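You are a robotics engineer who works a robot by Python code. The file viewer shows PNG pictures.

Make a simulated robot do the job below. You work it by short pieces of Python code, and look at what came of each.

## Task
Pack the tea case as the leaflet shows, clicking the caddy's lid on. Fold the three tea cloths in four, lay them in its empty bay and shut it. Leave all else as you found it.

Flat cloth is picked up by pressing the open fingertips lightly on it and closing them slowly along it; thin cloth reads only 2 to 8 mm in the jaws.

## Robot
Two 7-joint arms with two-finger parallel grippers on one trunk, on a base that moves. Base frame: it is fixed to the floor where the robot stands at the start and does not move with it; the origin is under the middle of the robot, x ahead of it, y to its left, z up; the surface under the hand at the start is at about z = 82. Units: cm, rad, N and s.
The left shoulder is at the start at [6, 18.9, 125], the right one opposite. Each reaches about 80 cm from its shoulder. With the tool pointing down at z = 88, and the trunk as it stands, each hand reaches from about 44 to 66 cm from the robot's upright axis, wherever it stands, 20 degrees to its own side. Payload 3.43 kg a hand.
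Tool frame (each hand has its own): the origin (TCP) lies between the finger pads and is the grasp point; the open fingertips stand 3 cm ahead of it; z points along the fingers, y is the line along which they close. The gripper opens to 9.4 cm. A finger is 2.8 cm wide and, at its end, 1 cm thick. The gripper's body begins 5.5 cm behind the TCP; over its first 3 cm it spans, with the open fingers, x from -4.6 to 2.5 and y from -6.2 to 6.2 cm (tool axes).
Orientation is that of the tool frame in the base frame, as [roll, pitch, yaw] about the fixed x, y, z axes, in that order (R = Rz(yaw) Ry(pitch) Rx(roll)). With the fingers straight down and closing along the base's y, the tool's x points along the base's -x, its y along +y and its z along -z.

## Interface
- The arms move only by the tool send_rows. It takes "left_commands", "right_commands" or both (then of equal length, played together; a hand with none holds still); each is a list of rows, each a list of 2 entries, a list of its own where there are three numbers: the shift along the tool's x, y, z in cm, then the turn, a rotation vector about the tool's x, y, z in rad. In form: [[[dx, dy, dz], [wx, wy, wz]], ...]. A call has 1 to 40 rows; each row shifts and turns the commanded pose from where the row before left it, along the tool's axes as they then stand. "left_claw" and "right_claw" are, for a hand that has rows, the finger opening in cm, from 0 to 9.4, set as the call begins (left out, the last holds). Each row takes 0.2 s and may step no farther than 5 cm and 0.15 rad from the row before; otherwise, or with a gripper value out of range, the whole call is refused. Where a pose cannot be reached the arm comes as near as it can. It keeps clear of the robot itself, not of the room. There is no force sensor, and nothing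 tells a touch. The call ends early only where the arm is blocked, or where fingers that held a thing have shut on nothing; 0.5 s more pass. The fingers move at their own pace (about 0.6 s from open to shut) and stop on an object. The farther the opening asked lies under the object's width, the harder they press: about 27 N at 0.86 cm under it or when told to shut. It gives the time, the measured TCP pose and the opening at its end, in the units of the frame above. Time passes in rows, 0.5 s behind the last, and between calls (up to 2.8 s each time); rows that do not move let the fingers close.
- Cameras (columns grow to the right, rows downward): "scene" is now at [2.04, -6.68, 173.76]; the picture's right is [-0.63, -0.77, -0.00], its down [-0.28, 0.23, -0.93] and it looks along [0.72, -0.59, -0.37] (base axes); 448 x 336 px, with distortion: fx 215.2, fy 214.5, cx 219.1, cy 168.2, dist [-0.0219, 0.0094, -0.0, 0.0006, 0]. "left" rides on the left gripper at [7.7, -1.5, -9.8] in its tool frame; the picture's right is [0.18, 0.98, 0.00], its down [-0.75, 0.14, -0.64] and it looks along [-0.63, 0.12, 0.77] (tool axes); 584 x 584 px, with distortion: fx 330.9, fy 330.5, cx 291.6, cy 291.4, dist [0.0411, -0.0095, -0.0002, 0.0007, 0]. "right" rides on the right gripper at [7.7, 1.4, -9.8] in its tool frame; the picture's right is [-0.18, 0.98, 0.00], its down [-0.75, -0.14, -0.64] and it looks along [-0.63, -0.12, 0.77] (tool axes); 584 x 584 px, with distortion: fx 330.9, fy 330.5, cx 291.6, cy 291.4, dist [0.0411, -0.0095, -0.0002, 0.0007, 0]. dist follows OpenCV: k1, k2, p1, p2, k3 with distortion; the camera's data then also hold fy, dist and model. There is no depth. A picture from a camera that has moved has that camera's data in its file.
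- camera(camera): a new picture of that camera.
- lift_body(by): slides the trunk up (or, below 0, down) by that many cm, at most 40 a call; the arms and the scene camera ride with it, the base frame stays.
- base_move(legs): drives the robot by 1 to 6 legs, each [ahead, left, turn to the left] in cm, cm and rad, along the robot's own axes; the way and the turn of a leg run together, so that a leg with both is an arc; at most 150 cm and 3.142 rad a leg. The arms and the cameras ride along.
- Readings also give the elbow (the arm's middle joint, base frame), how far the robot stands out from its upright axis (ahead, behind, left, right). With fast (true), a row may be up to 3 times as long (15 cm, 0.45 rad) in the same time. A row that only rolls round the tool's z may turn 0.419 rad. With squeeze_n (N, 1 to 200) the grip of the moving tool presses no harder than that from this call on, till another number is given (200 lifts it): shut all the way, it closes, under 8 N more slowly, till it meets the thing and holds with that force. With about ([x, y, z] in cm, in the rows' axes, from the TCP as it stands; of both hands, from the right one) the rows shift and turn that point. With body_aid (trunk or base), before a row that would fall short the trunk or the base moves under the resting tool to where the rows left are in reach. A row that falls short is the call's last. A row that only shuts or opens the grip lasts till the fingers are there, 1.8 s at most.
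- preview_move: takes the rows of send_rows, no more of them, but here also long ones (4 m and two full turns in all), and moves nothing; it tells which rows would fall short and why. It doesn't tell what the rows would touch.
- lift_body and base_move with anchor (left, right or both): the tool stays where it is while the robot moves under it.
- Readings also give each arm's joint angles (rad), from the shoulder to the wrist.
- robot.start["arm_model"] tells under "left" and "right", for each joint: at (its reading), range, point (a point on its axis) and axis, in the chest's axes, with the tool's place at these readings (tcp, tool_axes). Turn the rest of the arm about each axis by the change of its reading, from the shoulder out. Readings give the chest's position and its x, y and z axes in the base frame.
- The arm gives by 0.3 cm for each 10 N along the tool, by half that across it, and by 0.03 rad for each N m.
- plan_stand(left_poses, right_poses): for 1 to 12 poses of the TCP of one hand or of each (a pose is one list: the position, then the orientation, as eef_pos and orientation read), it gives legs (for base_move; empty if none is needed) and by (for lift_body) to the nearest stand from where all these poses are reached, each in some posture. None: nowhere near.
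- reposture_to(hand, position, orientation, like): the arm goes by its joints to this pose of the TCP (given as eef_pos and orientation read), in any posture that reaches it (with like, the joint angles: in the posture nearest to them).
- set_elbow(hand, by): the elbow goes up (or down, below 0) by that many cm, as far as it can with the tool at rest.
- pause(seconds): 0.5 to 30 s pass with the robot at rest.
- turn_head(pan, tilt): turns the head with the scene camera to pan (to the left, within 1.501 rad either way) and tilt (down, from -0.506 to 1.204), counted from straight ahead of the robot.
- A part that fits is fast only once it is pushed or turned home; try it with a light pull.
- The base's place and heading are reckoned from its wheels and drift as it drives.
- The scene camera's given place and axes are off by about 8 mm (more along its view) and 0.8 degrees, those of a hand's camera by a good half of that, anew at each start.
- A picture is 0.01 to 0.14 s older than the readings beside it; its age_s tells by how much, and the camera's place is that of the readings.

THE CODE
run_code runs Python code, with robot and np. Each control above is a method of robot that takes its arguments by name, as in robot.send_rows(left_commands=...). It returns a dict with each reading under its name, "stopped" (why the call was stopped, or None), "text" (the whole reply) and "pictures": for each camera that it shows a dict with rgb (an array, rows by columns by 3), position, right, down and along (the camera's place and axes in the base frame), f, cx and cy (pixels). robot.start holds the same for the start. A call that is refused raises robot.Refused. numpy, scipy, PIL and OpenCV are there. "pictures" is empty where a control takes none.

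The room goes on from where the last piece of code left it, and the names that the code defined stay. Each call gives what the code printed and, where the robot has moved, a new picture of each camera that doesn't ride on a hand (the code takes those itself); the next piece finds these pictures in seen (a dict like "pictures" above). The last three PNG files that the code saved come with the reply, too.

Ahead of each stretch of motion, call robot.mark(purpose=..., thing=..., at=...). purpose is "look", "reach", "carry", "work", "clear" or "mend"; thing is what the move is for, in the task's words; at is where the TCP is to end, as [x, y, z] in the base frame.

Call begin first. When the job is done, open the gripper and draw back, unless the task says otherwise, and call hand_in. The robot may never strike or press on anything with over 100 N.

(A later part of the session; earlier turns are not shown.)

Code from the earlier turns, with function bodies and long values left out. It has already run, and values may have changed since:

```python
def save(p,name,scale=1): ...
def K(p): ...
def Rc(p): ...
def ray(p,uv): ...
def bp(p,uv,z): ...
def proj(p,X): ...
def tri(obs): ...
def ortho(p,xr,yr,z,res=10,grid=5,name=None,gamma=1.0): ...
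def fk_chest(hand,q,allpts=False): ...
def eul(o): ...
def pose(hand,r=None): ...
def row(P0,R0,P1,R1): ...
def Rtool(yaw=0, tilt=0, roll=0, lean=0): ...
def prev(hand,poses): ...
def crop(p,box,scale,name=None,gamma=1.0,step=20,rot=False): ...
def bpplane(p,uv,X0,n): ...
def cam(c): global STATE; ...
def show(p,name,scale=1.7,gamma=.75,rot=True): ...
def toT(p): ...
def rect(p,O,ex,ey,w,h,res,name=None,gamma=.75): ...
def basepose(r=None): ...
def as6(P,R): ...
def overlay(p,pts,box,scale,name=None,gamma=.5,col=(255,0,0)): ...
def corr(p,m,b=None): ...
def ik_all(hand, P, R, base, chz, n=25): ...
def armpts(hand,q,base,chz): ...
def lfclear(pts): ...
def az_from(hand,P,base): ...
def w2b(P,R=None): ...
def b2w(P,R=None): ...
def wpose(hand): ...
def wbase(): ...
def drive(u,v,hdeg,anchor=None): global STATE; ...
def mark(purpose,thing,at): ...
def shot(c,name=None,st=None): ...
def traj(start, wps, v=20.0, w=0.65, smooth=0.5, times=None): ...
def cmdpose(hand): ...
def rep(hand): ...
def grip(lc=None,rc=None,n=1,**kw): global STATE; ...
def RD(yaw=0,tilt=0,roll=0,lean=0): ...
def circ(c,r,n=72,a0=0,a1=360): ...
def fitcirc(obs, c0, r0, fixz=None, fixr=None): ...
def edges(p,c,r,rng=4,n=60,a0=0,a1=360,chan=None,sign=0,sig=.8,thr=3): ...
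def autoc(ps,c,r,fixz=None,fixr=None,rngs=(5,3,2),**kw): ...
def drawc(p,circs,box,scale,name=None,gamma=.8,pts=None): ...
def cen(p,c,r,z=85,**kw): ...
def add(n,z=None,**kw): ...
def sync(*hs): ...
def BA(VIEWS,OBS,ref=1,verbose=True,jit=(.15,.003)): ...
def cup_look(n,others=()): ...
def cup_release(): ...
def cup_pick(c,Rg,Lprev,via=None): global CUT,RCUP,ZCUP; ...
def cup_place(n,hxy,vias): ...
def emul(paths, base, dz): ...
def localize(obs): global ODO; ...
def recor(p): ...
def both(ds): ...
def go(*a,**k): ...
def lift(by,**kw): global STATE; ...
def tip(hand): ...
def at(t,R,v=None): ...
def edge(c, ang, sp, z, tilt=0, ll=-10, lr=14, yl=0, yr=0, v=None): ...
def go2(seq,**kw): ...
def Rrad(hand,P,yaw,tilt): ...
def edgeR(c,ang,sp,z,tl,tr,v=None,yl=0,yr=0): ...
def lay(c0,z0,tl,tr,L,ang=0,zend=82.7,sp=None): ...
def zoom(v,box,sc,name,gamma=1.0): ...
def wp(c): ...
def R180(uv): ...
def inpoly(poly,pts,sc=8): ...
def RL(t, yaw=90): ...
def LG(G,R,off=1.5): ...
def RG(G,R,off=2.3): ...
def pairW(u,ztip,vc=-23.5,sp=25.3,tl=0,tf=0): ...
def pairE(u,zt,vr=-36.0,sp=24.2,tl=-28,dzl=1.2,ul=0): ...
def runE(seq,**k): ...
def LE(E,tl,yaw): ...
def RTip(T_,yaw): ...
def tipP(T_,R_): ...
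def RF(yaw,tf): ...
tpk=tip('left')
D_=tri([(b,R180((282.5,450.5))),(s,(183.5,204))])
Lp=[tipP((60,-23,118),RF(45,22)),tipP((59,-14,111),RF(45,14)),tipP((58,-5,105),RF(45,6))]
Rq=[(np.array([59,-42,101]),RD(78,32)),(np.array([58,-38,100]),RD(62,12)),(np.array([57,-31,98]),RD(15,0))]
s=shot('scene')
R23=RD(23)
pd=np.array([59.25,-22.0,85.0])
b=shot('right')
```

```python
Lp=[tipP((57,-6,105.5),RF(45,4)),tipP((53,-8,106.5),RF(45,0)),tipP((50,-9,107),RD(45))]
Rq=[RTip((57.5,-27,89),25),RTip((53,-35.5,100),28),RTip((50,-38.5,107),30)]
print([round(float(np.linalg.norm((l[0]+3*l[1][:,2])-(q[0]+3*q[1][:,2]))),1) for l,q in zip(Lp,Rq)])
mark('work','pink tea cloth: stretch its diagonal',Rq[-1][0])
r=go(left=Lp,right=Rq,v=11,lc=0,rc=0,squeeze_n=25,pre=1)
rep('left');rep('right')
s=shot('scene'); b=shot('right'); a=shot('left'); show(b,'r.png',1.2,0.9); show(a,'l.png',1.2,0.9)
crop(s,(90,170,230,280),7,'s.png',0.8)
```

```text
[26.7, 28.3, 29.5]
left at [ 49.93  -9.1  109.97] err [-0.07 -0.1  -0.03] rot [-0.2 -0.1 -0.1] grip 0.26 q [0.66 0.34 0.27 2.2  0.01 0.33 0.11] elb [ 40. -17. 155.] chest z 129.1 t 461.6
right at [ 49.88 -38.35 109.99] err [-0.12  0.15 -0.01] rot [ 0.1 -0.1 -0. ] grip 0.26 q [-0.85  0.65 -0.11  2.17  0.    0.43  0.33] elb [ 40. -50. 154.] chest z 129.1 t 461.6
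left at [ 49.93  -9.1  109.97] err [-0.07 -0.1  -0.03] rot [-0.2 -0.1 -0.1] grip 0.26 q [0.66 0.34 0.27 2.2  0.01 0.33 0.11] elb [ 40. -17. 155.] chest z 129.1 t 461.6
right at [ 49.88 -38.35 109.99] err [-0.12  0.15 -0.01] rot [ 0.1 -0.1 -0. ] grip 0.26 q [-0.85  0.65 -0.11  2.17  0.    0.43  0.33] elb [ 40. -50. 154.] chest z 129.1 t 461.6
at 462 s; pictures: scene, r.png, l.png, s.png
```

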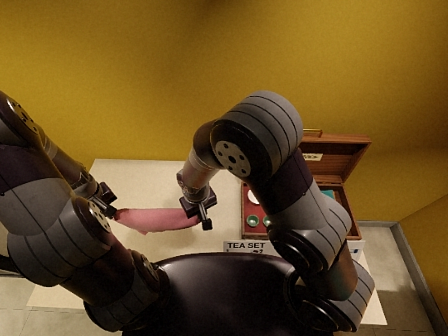

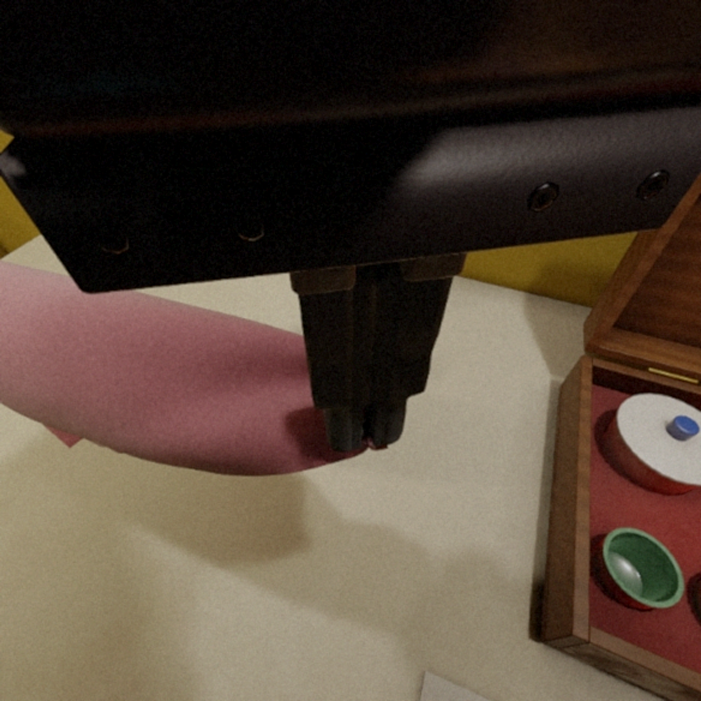

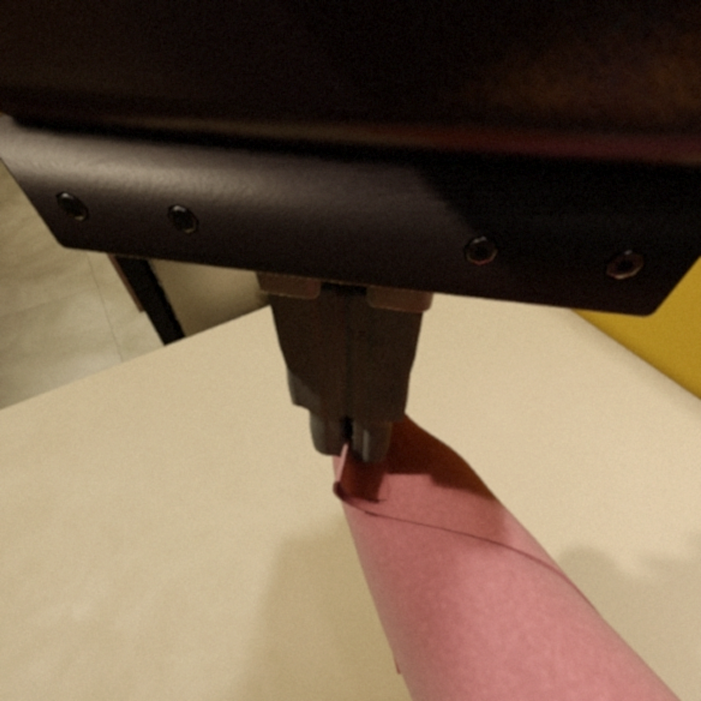

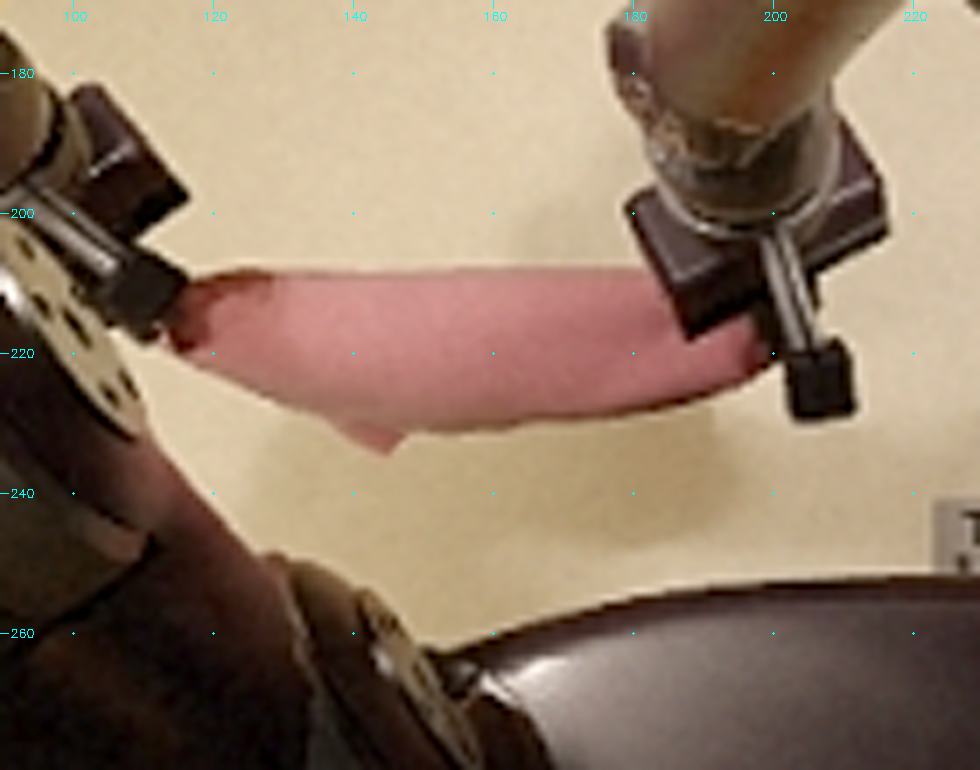

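```python
C_=tri([(s,(145,234.5)),(b,R180((71/1.2,447/1.2)))]); print(C_, np.linalg.norm(C_[0]-tip('left')), np.linalg.norm(C_[0]-tip('right')))
def dg(u,z): return tipP((u,-9,z),RD(45)),RTip((u,-38.5,z),30)
seq=[dg(50,102.5),dg(55,98),dg(62,92),dg(67,87.5),dg(70,84.5)]
runE(seq,v=10,dry=True)
```

```text
(array([ 48.67222851, -15.8112679 ,  91.33528379]), [0.46043982424502694, 2.038537925885318]) 17.132999780372494 27.60298670837496
PREVIEW 19 rows: every row is in reach
at 462 s; pictures: scene
```

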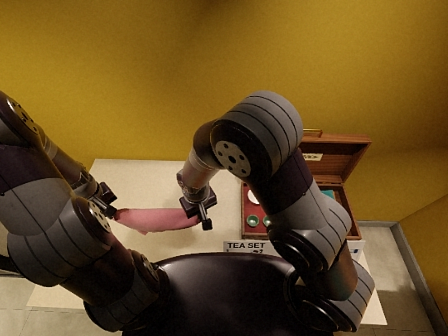

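```python
seq=[dg(49,101),dg(50.5,97.5),dg(56,93.5),dg(62,89),dg(67,85.5),dg(69,84.3)]
mark('work','pink tea cloth: lay it down with the corners trailing',seq[-1][1][0])
r=runE(seq,v=9)
rep('left');rep('right')
s=shot('scene'); b=shot('right'); a=shot('left'); show(b,'r.png',1.0,0.9); show(a,'l.png',1.0,0.9)
ortho(s,(42,78),(-46,0),82.5,res=20,grid=2,name='s.png')
```

```text
left at [68.89 -9.2  87.31] err [-0.11 -0.2   0.01] rot [-0.1  0.  -0.1] grip 0.26 q [0.4  1.3  0.19 1.23 0.   0.42 0.37] elb [ 55. -15. 131.] chest z 129.1 t 466.7
right at [ 68.84 -38.45  87.19] err [-0.16  0.05 -0.11] rot [-0.1 -0.  -0. ] grip 0.26 q [-0.56  1.54 -0.13  1.17 -0.    0.56  0.04] elb [ 54. -48. 129.] chest z 129.1 t 466.7
left at [68.89 -9.2  87.31] err [-0.11 -0.2   0.01] rot [-0.1  0.  -0.1] grip 0.26 q [0.4  1.3  0.19 1.23 0.   0.42 0.37] elb [ 55. -15. 131.] chest z 129.1 t 466.7
right at [ 68.84 -38.45  87.19] err [-0.16  0.05 -0.11] rot [-0.1 -0.  -0. ] grip 0.26 q [-0.56  1.54 -0.13  1.17 -0.    0.56  0.04] elb [ 54. -48. 129.] chest z 129.1 t 466.7
at 467 s; pictures: scene, r.png, l.png, s.png
```

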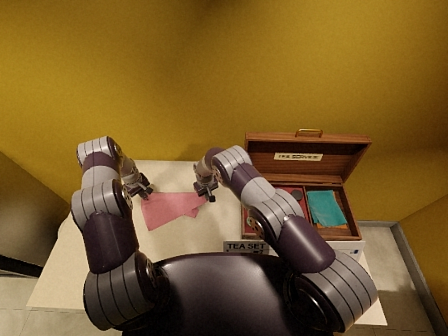

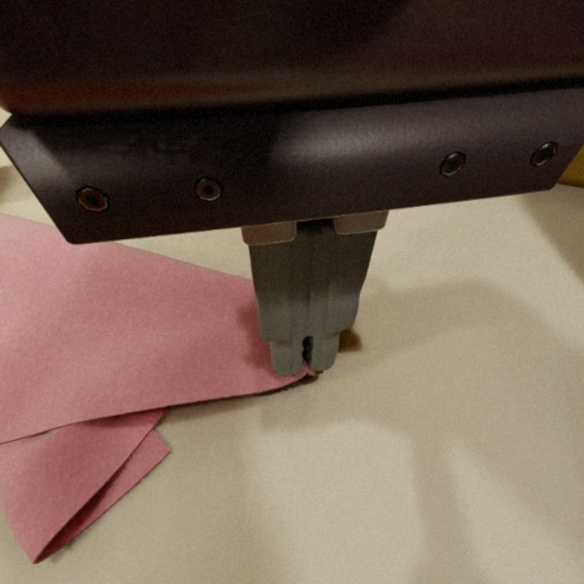

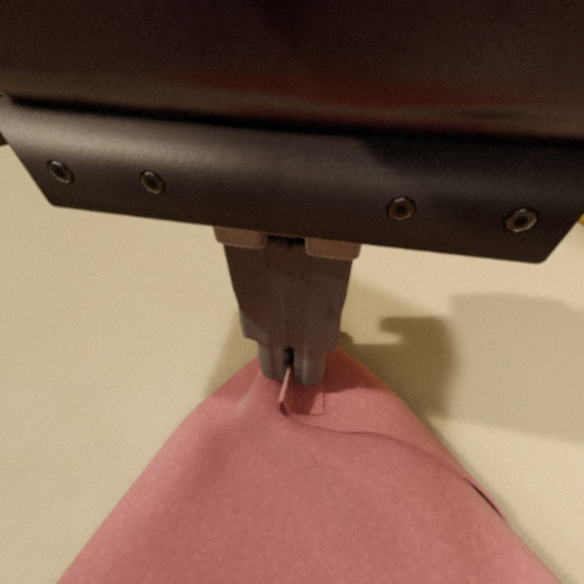

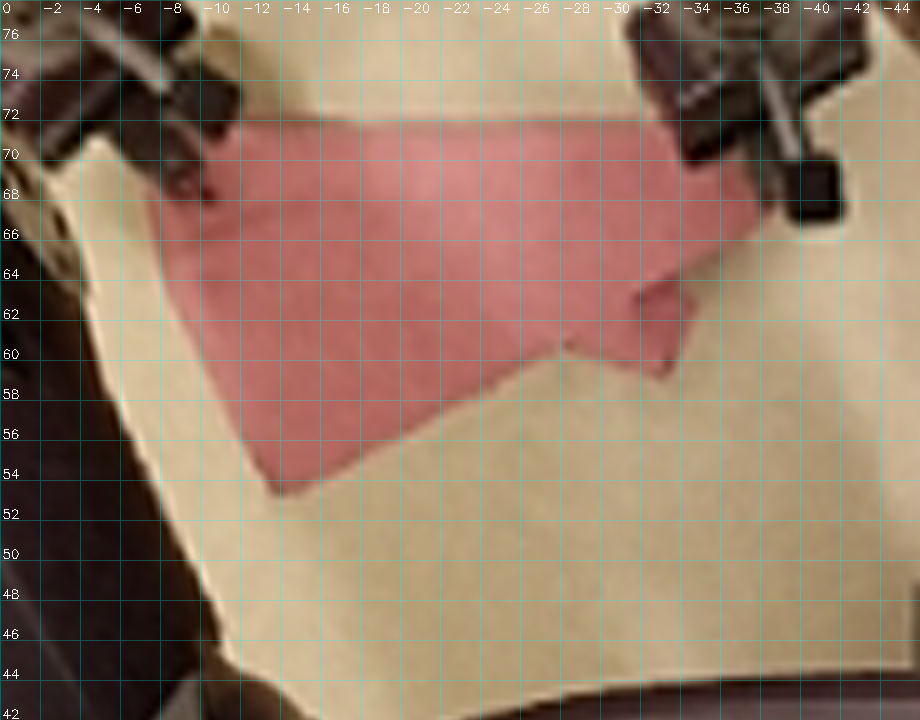

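```python
R30=RD(30.4)
pl_=cmdpose('left')[0].copy()
mark('reach','pink tea cloth: the long edge\'s left corner',[55.6,-15.1,85])
grip(lc=3.4,squeeze_n=25)
r=go(left=[(pl_+[0,0,5],RD(45),9),(np.array([60,-13,94.5]),RD(36),14),(np.array([55.6,-15.1,91.5]),R30,10)],lc=3.4)
rep('left')
a=shot('left'); show(a,'l.png',1.2,0.9)
ortho(a,(48,66),(-26,-6),82.4,res=40,grid=1,name='o.png')
```

```text
left at [68.89 -9.15 87.26] err [-0.11 -0.15 -0.04] rot [-0.2  0.1 -0.1] grip 3.37 q [0.4  1.3  0.19 1.22 0.   0.43 0.37] elb [ 55. -15. 131.] chest z 129.1 t 467.2
left at [ 55.5  -15.3   91.51] err [-0.1  -0.2   0.01] rot [-0.1  0.1  0.1] grip 3.37 q [ 0.39  0.87  0.49  1.81 -0.03 -0.03  0.17] elb [ 53. -16. 139.] chest z 129.11 t 469.9
left at [ 55.5  -15.3   91.51] err [-0.1  -0.2   0.01] rot [-0.1  0.1  0.1] grip 3.37 q [ 0.39  0.87  0.49  1.81 -0.03 -0.03  0.17] elb [ 53. -16. 139.] chest z 129.11 t 469.9
at 470 s; pictures: scene, l.png, o.png
```

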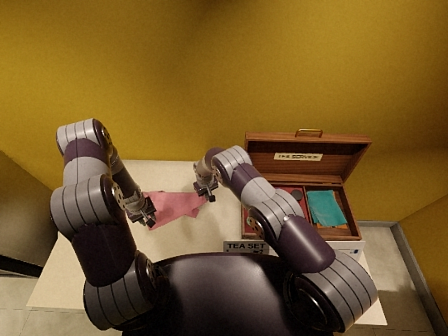

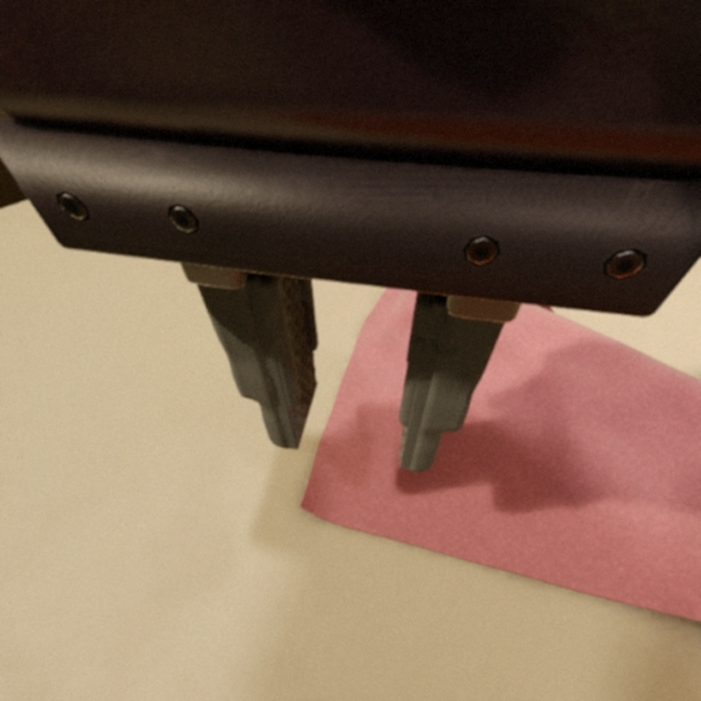

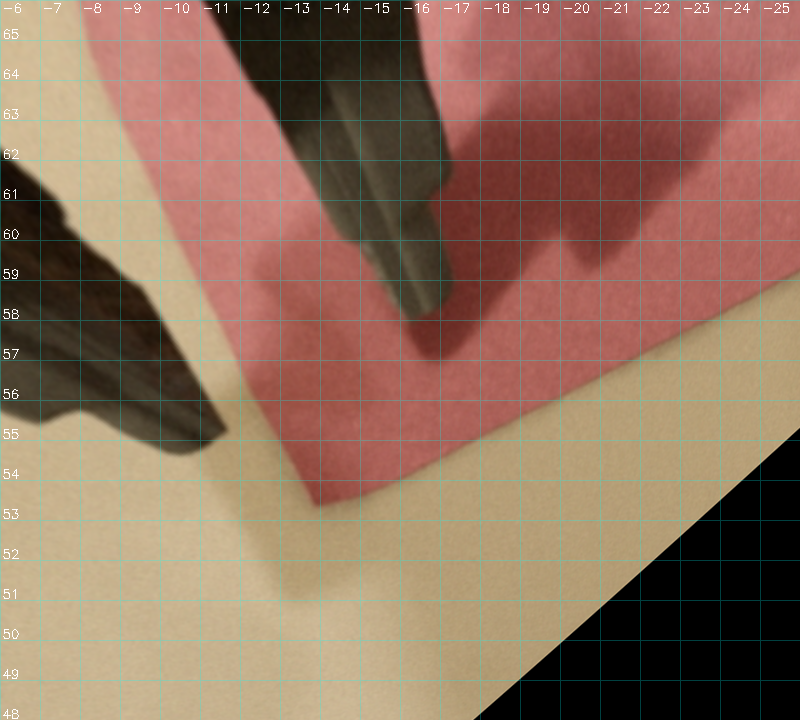

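```python
R28=RD(28)
pq=np.array([55.9,-15.15,85.0])
mark('reach','pink tea cloth: pinch the long edge\'s left corner',pq)
r=go(left=[(pq+[0,0,2],R28,9),(pq,R28,4)])
rep('left')
grip(lc=0,squeeze_n=7.5)
a=shot('left'); show(a,'l.png',1.0,0.9)
print(np.linalg.norm(tip('left')-tip('right')))
def pr2(u,zt,vc=-24.5,sp=25.0,ang=0,tf=0):
    d_=np.array([-np.sin(np.radians(ang)),np.cos(np.radians(ang)),0]); c_=np.array([u,vc,zt]); R_=RF(ang,tf)
    return tipP(c_+d_*sp/2,R_),tipP(c_-d_*sp/2,R_)
seqA=[pr2(62.5,91,-26.5,25,22),pr2(65,102,-25,25,10),pr2(68,110.5,-23.5,25,0,4)]
seqB=[pr2(66.5,107,-23.5,25,0,3),pr2(61,104,-23.5),pr2(55.5,100,-23.5),pr2(51,96,-23.5),pr2(48.5,94,-23.5)]
runE(seqA,v=11,dry=True); runE(seqA+seqB,v=12,dry=True)
```

```text
left at [ 55.71 -15.33  85.32] err [-0.19 -0.18  0.32] rot [0.  0.1 0.1] grip 3.34 q [ 0.39  1.08  0.5   1.64  0.03 -0.07  0.07] elb [ 54. -16. 133.] chest z 129.12 t 471.7
left at [ 55.71 -15.33  85.32] err [-0.19 -0.18  0.32] rot [0.  0.1 0.1] grip 3.34 q [ 0.39  1.08  0.5   1.64  0.03 -0.07  0.07] elb [ 54. -16. 133.] chest z 129.12 t 471.7
left at [ 55.8  -15.28  85.32] err [-0.1  -0.13  0.32] rot [-0.4  0.1 -0. ] grip 0.15 q [ 0.39  1.08  0.49  1.64 -0.08 -0.07  0.17] elb [ 54. -16. 133.] chest z 129.1 t 474.3
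26.872337077373825
PREVIEW 17 rows: every row is in reach
PREVIEW 27 rows: every row is in reach
at 474 s; pictures: scene, l.png
```

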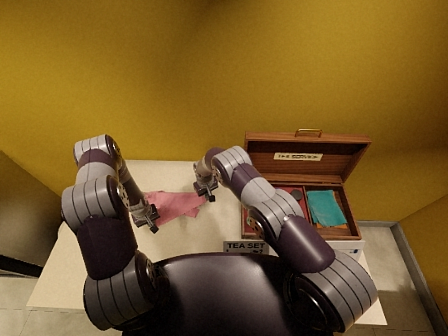

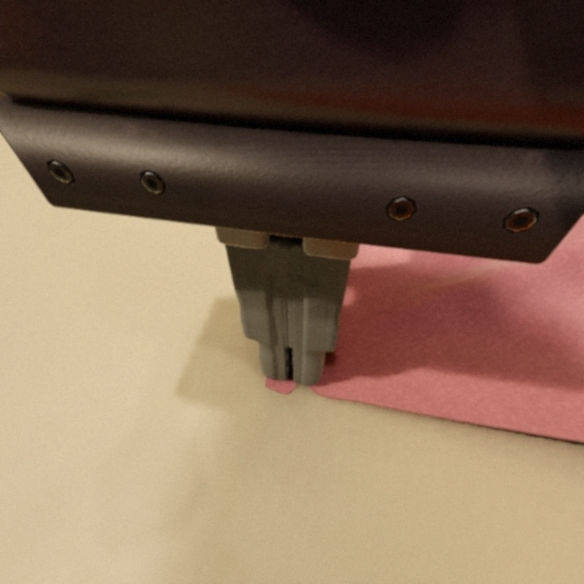

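```python
zoom(a,(230,320,370,420),9,'l.png',0.8)
b=shot('right'); show(b,'r.png',1.0,0.9)
s=shot('scene'); ortho(s,(46,78),(-46,-2),82.5,res=20,grid=2,name='s.png')
```

```text
at 474 s; pictures: l.png, r.png, s.png
```

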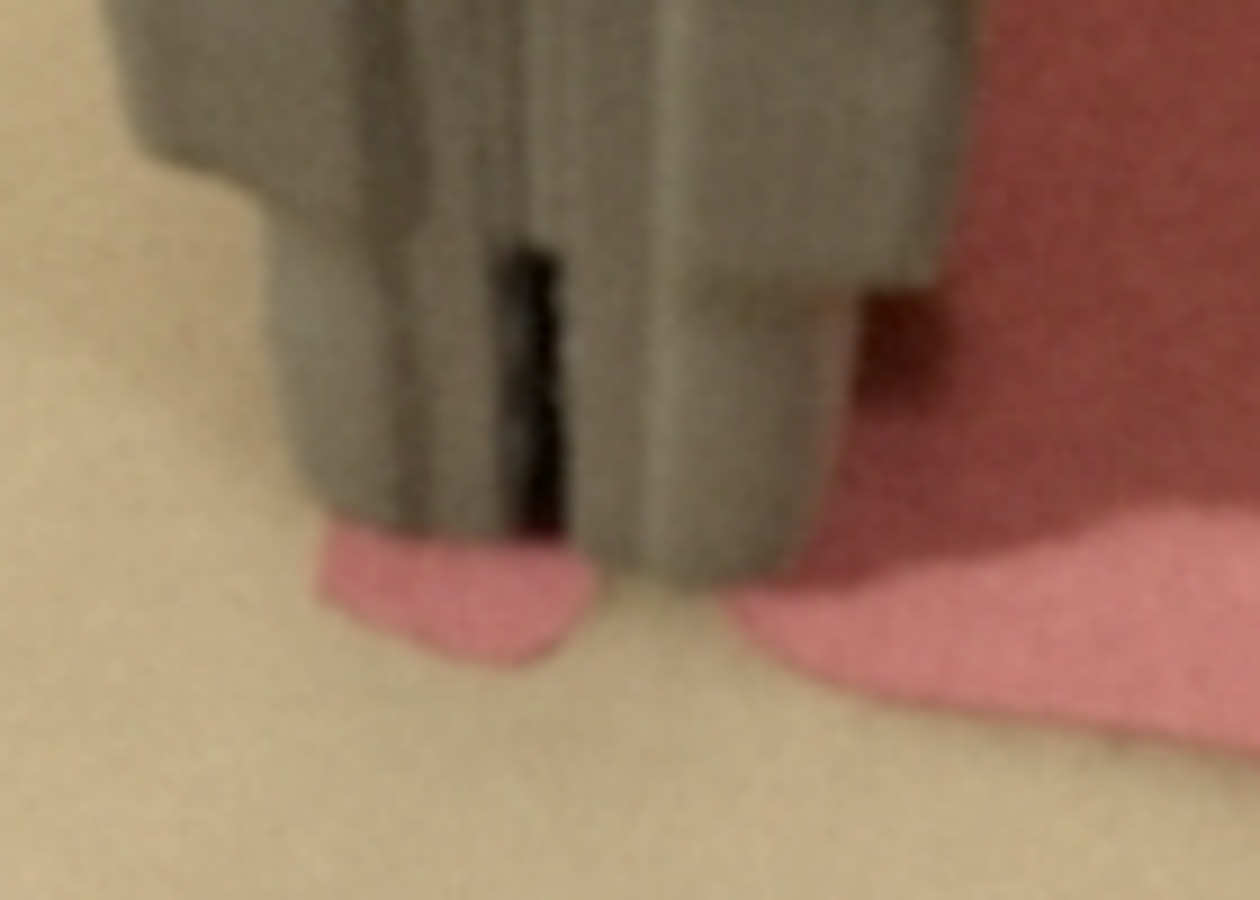

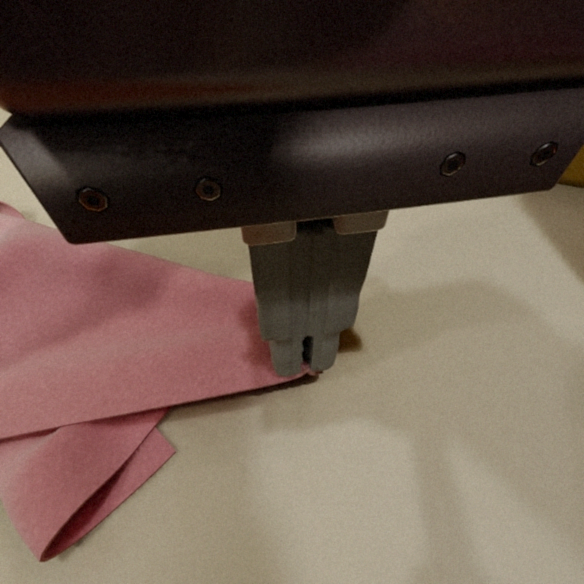

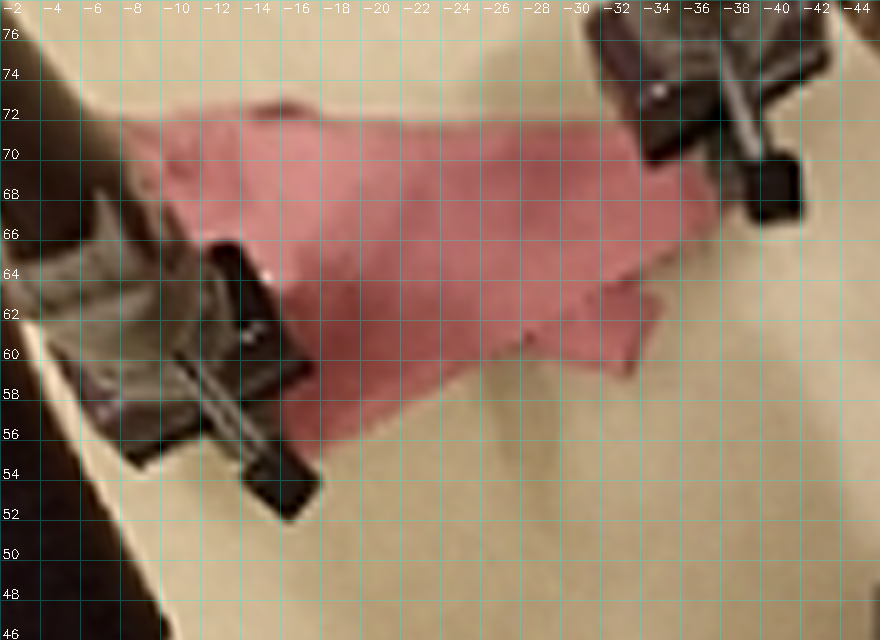

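```python
e_=np.array([0.467,-0.884,0])
pr_=cmdpose('right')[0].copy()
mark('mend','pink tea cloth: pinch the left corner again',pq)
r=go(left=[(pq+[0,0,1.0],R28),(pq+e_*0.8+[0,0,1.6],R28)],right=[(pr_-e_*1+[0,0,0],RD(30)),(pr_-e_*3.5+[0,0,0],RD(29))],v=5)
grip(lc=3.8)
a=shot('left'); show(a,'l.png',1.2,0.9)
ortho(a,(50,64),(-24,-8),82.4,res=50,grid=1,name='o.png')
```

```text
left at [ 56.16 -16.05  86.62] err [-0.12 -0.19  0.02] rot [ 0.1  0.  -0.1] grip 0.2 q [ 0.36  1.03  0.51  1.67  0.04 -0.06  0.09] elb [ 54. -17. 134.] chest z 129.13 t 475.7
right at [ 67.22 -35.35  87.28] err [-0.14  0.05 -0.02] rot [ 0.1  0.  -0.2] grip 0.26 q [-0.63  1.55 -0.13  1.14  0.    0.58  0.13] elb [ 53. -46. 128.] chest z 129.13 t 475.7
left at [ 56.16 -16.05  86.62] err [-0.12 -0.19  0.02] rot [ 0.   0.1 -0.1] grip 3.78 q [ 0.36  1.03  0.51  1.67  0.03 -0.06  0.09] elb [ 54. -17. 135.] chest z 129.13 t 476.4
at 476 s; pictures: scene, l.png, o.png
```

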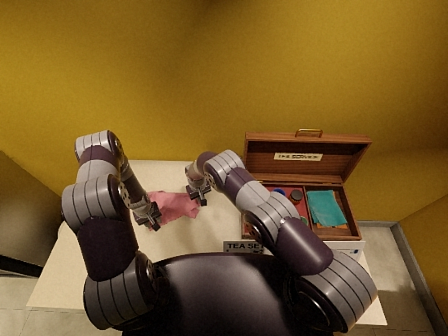

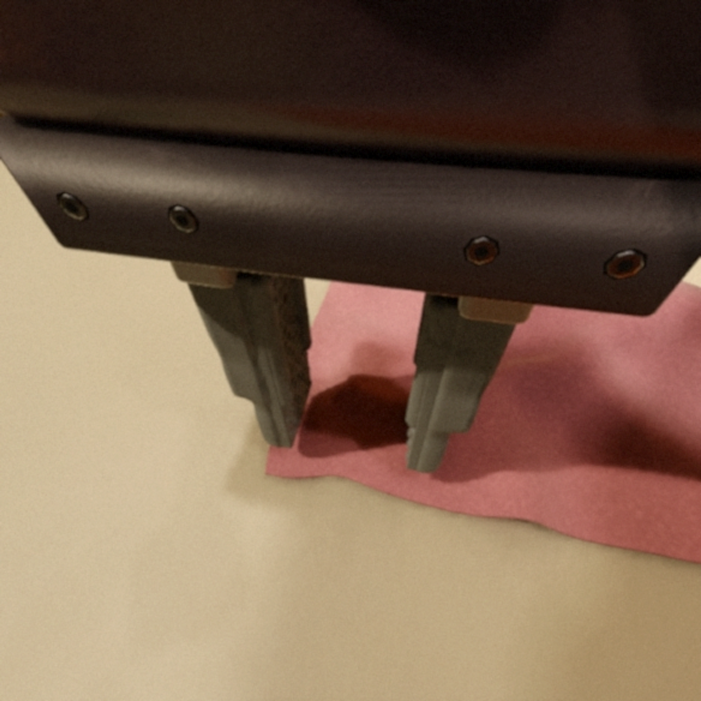

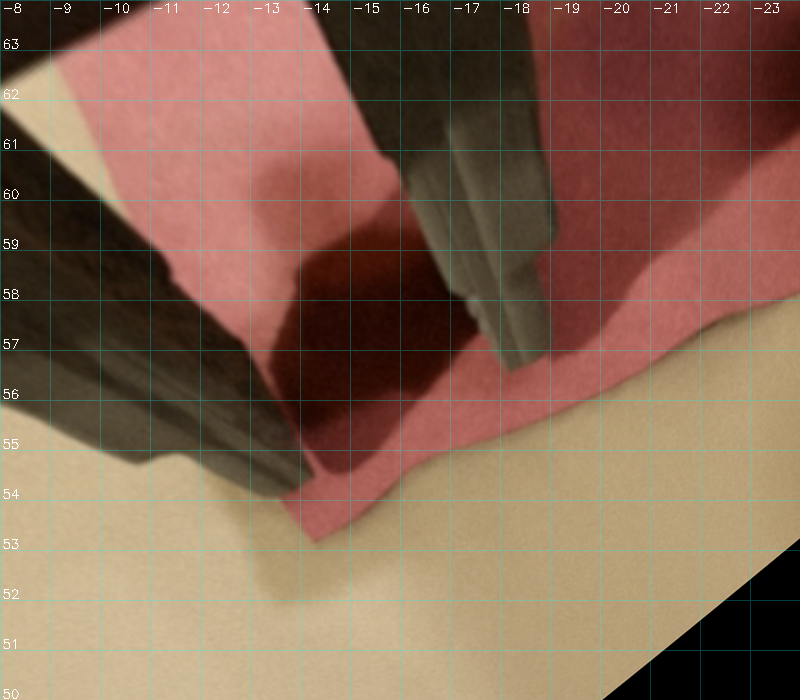

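```python
pq2=np.array([56.1,-15.9,84.97])
r=go(left=[(pq2,R28,4)])
grip(lc=0,squeeze_n=7.5)
a=shot('left'); zoom(a,(200,300,420,450),5,'l.png',0.8)
print(np.linalg.norm(tip('left')-tip('right')))
```

```text
left at [ 56.   -16.03  85.32] err [-0.1  -0.13  0.35] rot [ 0.   0.1 -0. ] grip 3.78 q [ 0.36  1.07  0.51  1.63  0.02 -0.07  0.1 ] elb [ 54. -17. 133.] chest z 129.13 t 477.7
left at [ 56.   -15.98  85.32] err [-0.1  -0.08  0.35] rot [-0.1  0.1 -0.1] grip 0.66 q [ 0.37  1.07  0.51  1.63 -0.   -0.07  0.12] elb [ 54. -17. 133.] chest z 129.11 t 480.7
22.645627088910558
at 481 s; pictures: scene, l.png
```

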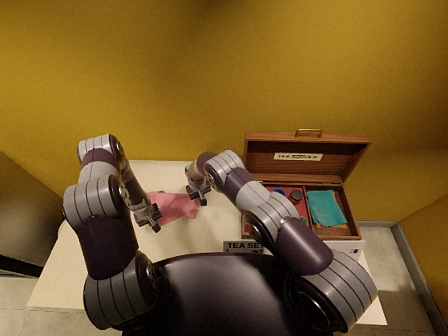

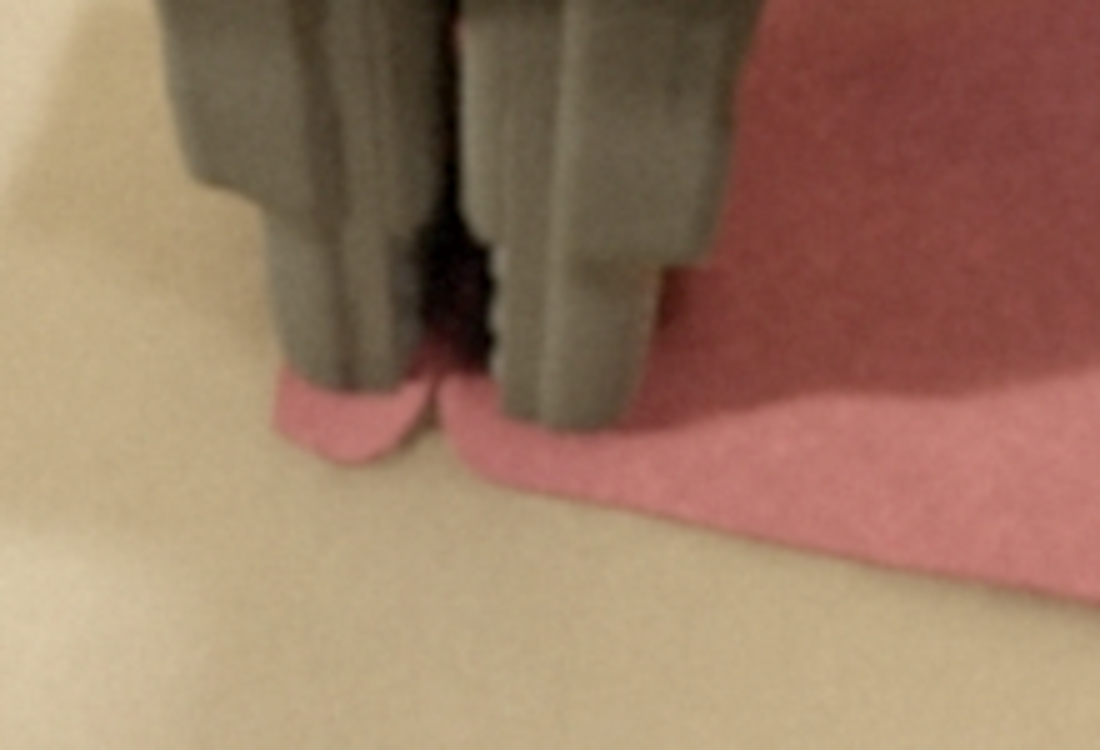

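```python
seqA=[pr2(62,90,-25.6,23.3,24),pr2(65,102,-24.5,24,10),pr2(68,110.5,-23.5,24.3,0,4)]
mark('work','pink tea cloth: lift it by the long edge',seqA[-1][1][0])
r=runE(seqA,v=11,lc=0,rc=0,squeeze_n=25,pre=1)
rep('left');rep('right')
s=shot('scene'); b=shot('right'); a=shot('left'); show(b,'r.png',1.2,0.9); show(a,'l.png',1.2,0.9)
crop(s,(100,130,230,240),7,'s.png',0.8)
```

```text
left at [ 67.7  -11.42 113.43] err [-0.09 -0.07 -0.06] rot [-0.2 -0.   0.2] grip 0.24 q [ 0.38  0.56  0.18  1.67  0.04  0.66 -0.41] elb [ 47. -19. 152.] chest z 129.12 t 484.6
right at [ 67.7  -35.56 113.45] err [-0.09  0.09 -0.04] rot [ 0. -0.  0.] grip 0.26 q [-0.64  0.91 -0.18  1.51 -0.06  0.84  0.68] elb [ 47. -50. 148.] chest z 129.12 t 484.6
left at [ 67.7  -11.42 113.43] err [-0.09 -0.07 -0.06] rot [-0.2 -0.   0.2] grip 0.24 q [ 0.38  0.56  0.18  1.67  0.04  0.66 -0.41] elb [ 47. -19. 152.] chest z 129.12 t 484.6
right at [ 67.7  -35.56 113.45] err [-0.09  0.09 -0.04] rot [ 0. -0.  0.] grip 0.26 q [-0.64  0.91 -0.18  1.51 -0.06  0.84  0.68] elb [ 47. -50. 148.] chest z 129.12 t 484.6
at 487 s; pictures: scene, r.png, l.png, s.png
```

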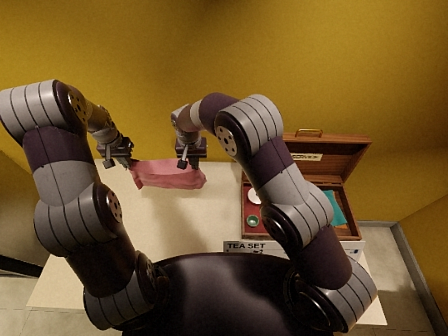

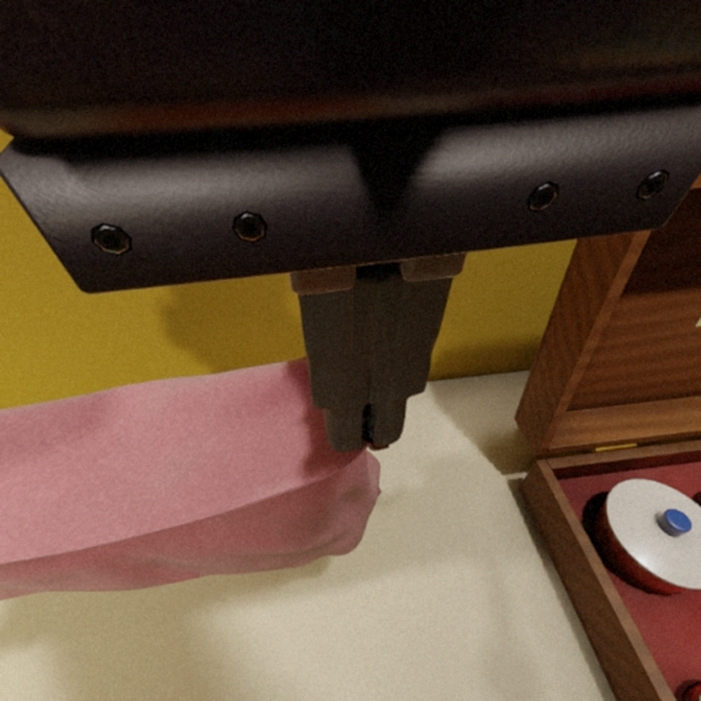

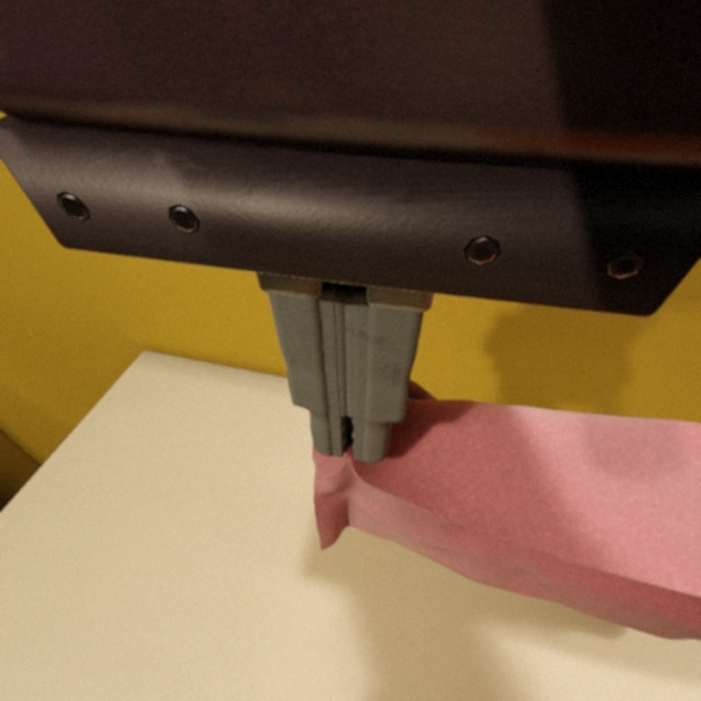

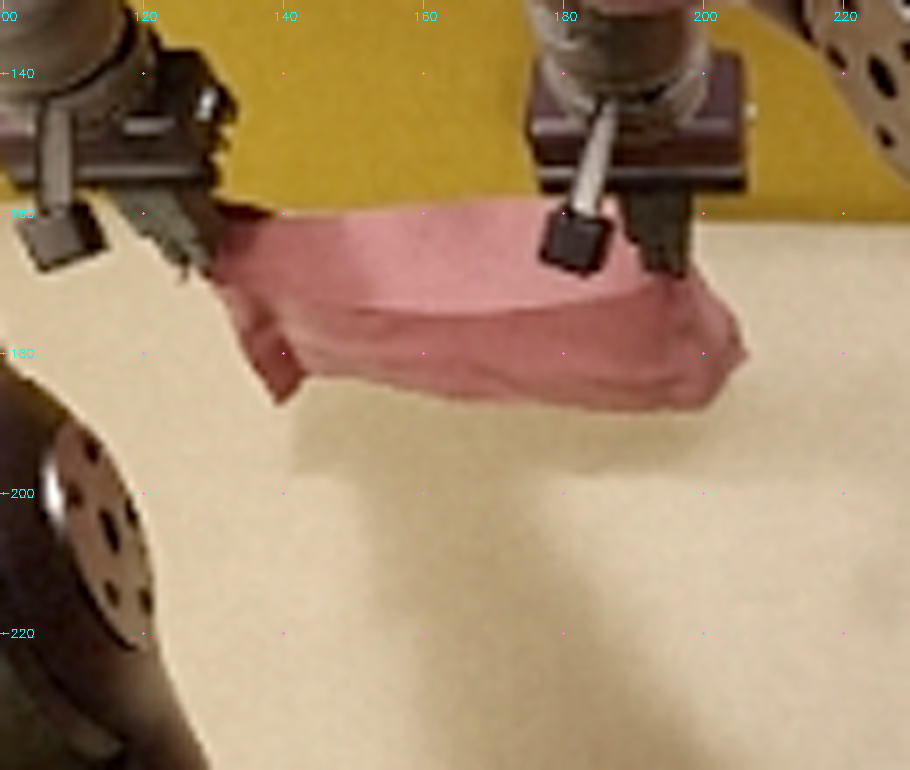

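```python
seq1=[pr2(58,111,-25,24.6,0,2),pr2(48,110,-26.5,24.8)]
seq2=[pr2(49,106,-26.3,24.8),pr2(54.5,103,-24.2,24.8),pr2(60,99,-23.5,24.8),pr2(64.5,95,-23.5,24.8),pr2(67,93,-23.5,24.8)]
runE(seq1+seq2,v=10,dry=True)
mark('work','pink tea cloth: lay half of it flat',seq2[-1][1][0])
r=runE(seq1,v=12)
r=runE(seq2,v=9)
rep('left');rep('right')
s=shot('scene'); b=shot('right'); a=shot('left'); show(b,'r.png',1.2,0.9); show(a,'l.png',1.2,0.9)
ortho(s,(42,76),(-48,-2),82.5,res=20,grid=2,name='s.png')
```

```text
PREVIEW 26 rows: every row is in reach
left at [ 47.89 -14.18 113.  ] err [-0.11 -0.08  0.  ] rot [-0.  -0.1  0.2] grip 0.24 q [ 0.55  0.09  0.38  2.3   0.    0.37 -0.55] elb [ 37. -21. 157.] chest z 129.1 t 489.3
right at [ 47.86 -38.76 112.98] err [-0.14  0.14 -0.02] rot [-0.1 -0.1 -0. ] grip 0.26 q [-0.9   0.47  0.02  2.16 -0.    0.5   0.9 ] elb [ 38. -51. 156.] chest z 129.1 t 489.3
left at [ 66.82 -11.26  95.94] err [-0.18 -0.16 -0.06] rot [ 0.1 -0.2  0.2] grip 0.24 q [ 0.38  0.93  0.34  1.46 -0.    0.41 -0.37] elb [ 54. -17. 140.] chest z 129.1 t 494.1
right at [ 66.9  -35.76  95.93] err [-0.1   0.14 -0.07] rot [-0.2 -0.2 -0. ] grip 0.26 q [-0.63  1.24 -0.03  1.32 -0.01  0.61  0.64] elb [ 52. -47. 137.] chest z 129.1 t 494.1
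left at [ 66.82 -11.26  95.94] err [-0.18 -0.16 -0.06] rot [ 0.1 -0.2  0.2] grip 0.24 q [ 0.38  0.93  0.34  1.46 -0.    0.41 -0.37] elb [ 54. -17. 140.] chest z 129.1 t 494.1
right at [ 66.9  -35.76  95.93] err [-0.1   0.14 -0.07] rot [-0.2 -0.2 -0. ] grip 0.26 q [-0.63  1.24 -0.03  1.32 -0.01  0.61  0.64] elb [ 52. -47. 137.] chest z 129.1 t 494.1
at 494 s; pictures: scene, r.png, l.png, s.png
```

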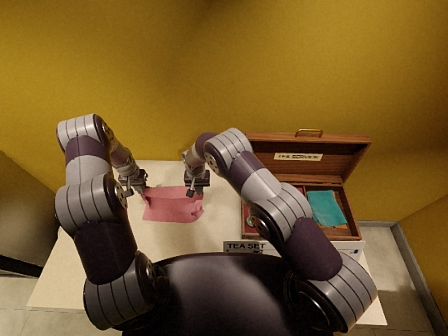

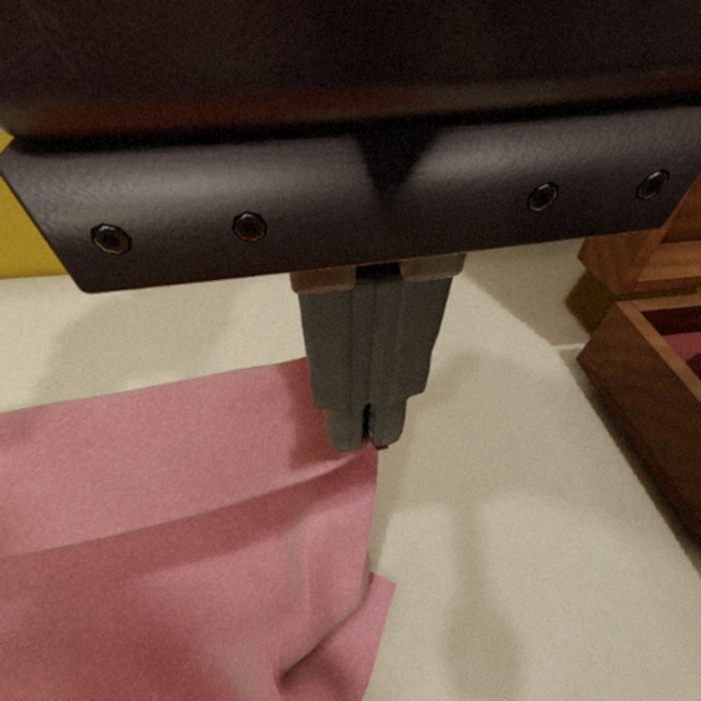

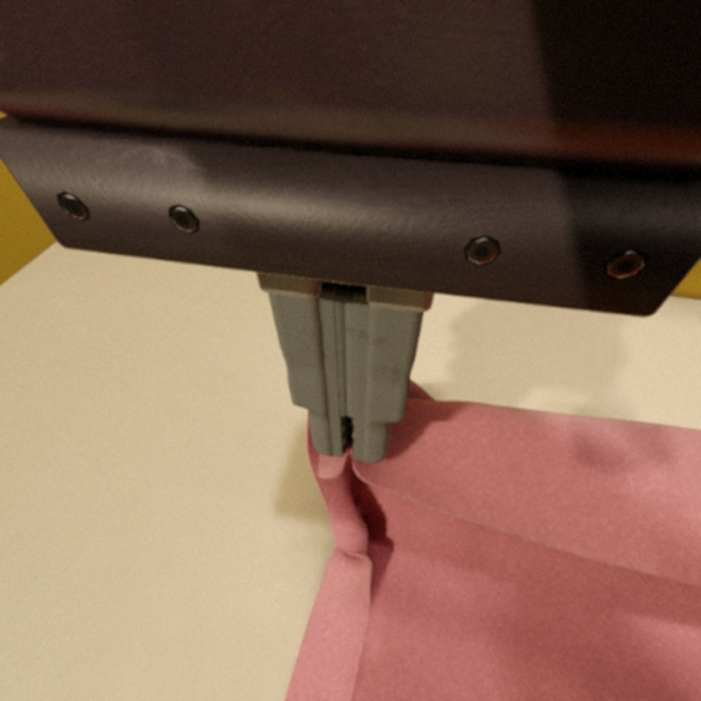

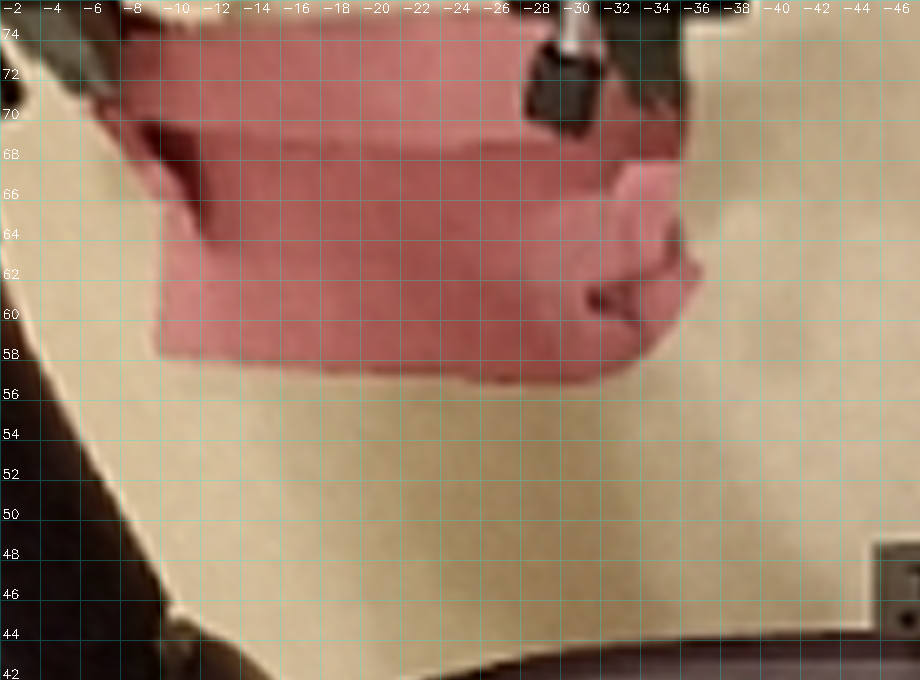

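```python
def pr3(u,zt,vc,sp,yl,yr,tf,ang=0):
    d_=np.array([-np.sin(np.radians(ang)),np.cos(np.radians(ang)),0]); c_=np.array([u,vc,zt])
    return tipP(c_+d_*sp/2,RF(yl+ang,tf)),tipP(c_-d_*sp/2,RF(yr+ang,tf))
seqA=[pr3(68,102,-22.5,24.6,-15,0,6),pr3(73,109.5,-21.5,24.5,-35,0,18)]
seqB=[pr3(71,104,-21.5,24.5,-35,0,16),pr3(65,100.5,-21.5,24.5,-30,0,12),pr3(58,94,-21.5,24.5,-20,0,7),pr3(51,87.5,-21.5,24.6,-8,0,2),pr3(46,83.3,-21.5,24.7,0,0,0)]
runE(seqA,v=11,dry=True); runE(seqA+seqB,v=11,dry=True)
```

```text
PREVIEW 11 rows: every row is in reach
PREVIEW 28 rows: every row is in reach
at 494 s; pictures: scene
```

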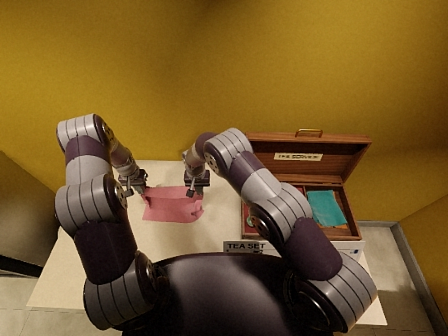

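```python
mark('mend','pink tea cloth: lift it to free its rolled ends',seqA[-1][1][0])
r=runE(seqA,v=11)
rep('left');rep('right')
s=shot('scene'); b=shot('right'); a=shot('left'); show(b,'r.png',1.2,0.9); show(a,'l.png',1.2,0.9)
crop(s,(100,120,230,220),7,'s.png',0.8)
```

```text
left at [ 71.98  -9.31 112.3 ] err [-0.09 -0.06 -0.05] rot [-0.1  0.   0.3] grip 0.24 q [ 0.43  0.55  0.31  1.58  0.31  0.43 -1.31] elb [ 47. -18. 150.] chest z 129.1 t 496.8
right at [ 71.94 -33.63 112.29] err [-0.13  0.12 -0.06] rot [-0.1  0.1  0.2] grip 0.26 q [-0.68  0.92 -0.07  1.42 -0.33  0.65  0.92] elb [ 48. -48. 147.] chest z 129.1 t 496.8
left at [ 71.98  -9.31 112.3 ] err [-0.09 -0.06 -0.05] rot [-0.1  0.   0.3] grip 0.24 q [ 0.43  0.55  0.31  1.58  0.31  0.43 -1.31] elb [ 47. -18. 150.] chest z 129.1 t 496.8
right at [ 71.94 -33.63 112.29] err [-0.13  0.12 -0.06] rot [-0.1  0.1  0.2] grip 0.26 q [-0.68  0.92 -0.07  1.42 -0.33  0.65  0.92] elb [ 48. -48. 147.] chest z 129.1 t 496.8
at 499 s; pictures: scene, r.png, l.png, s.png
```

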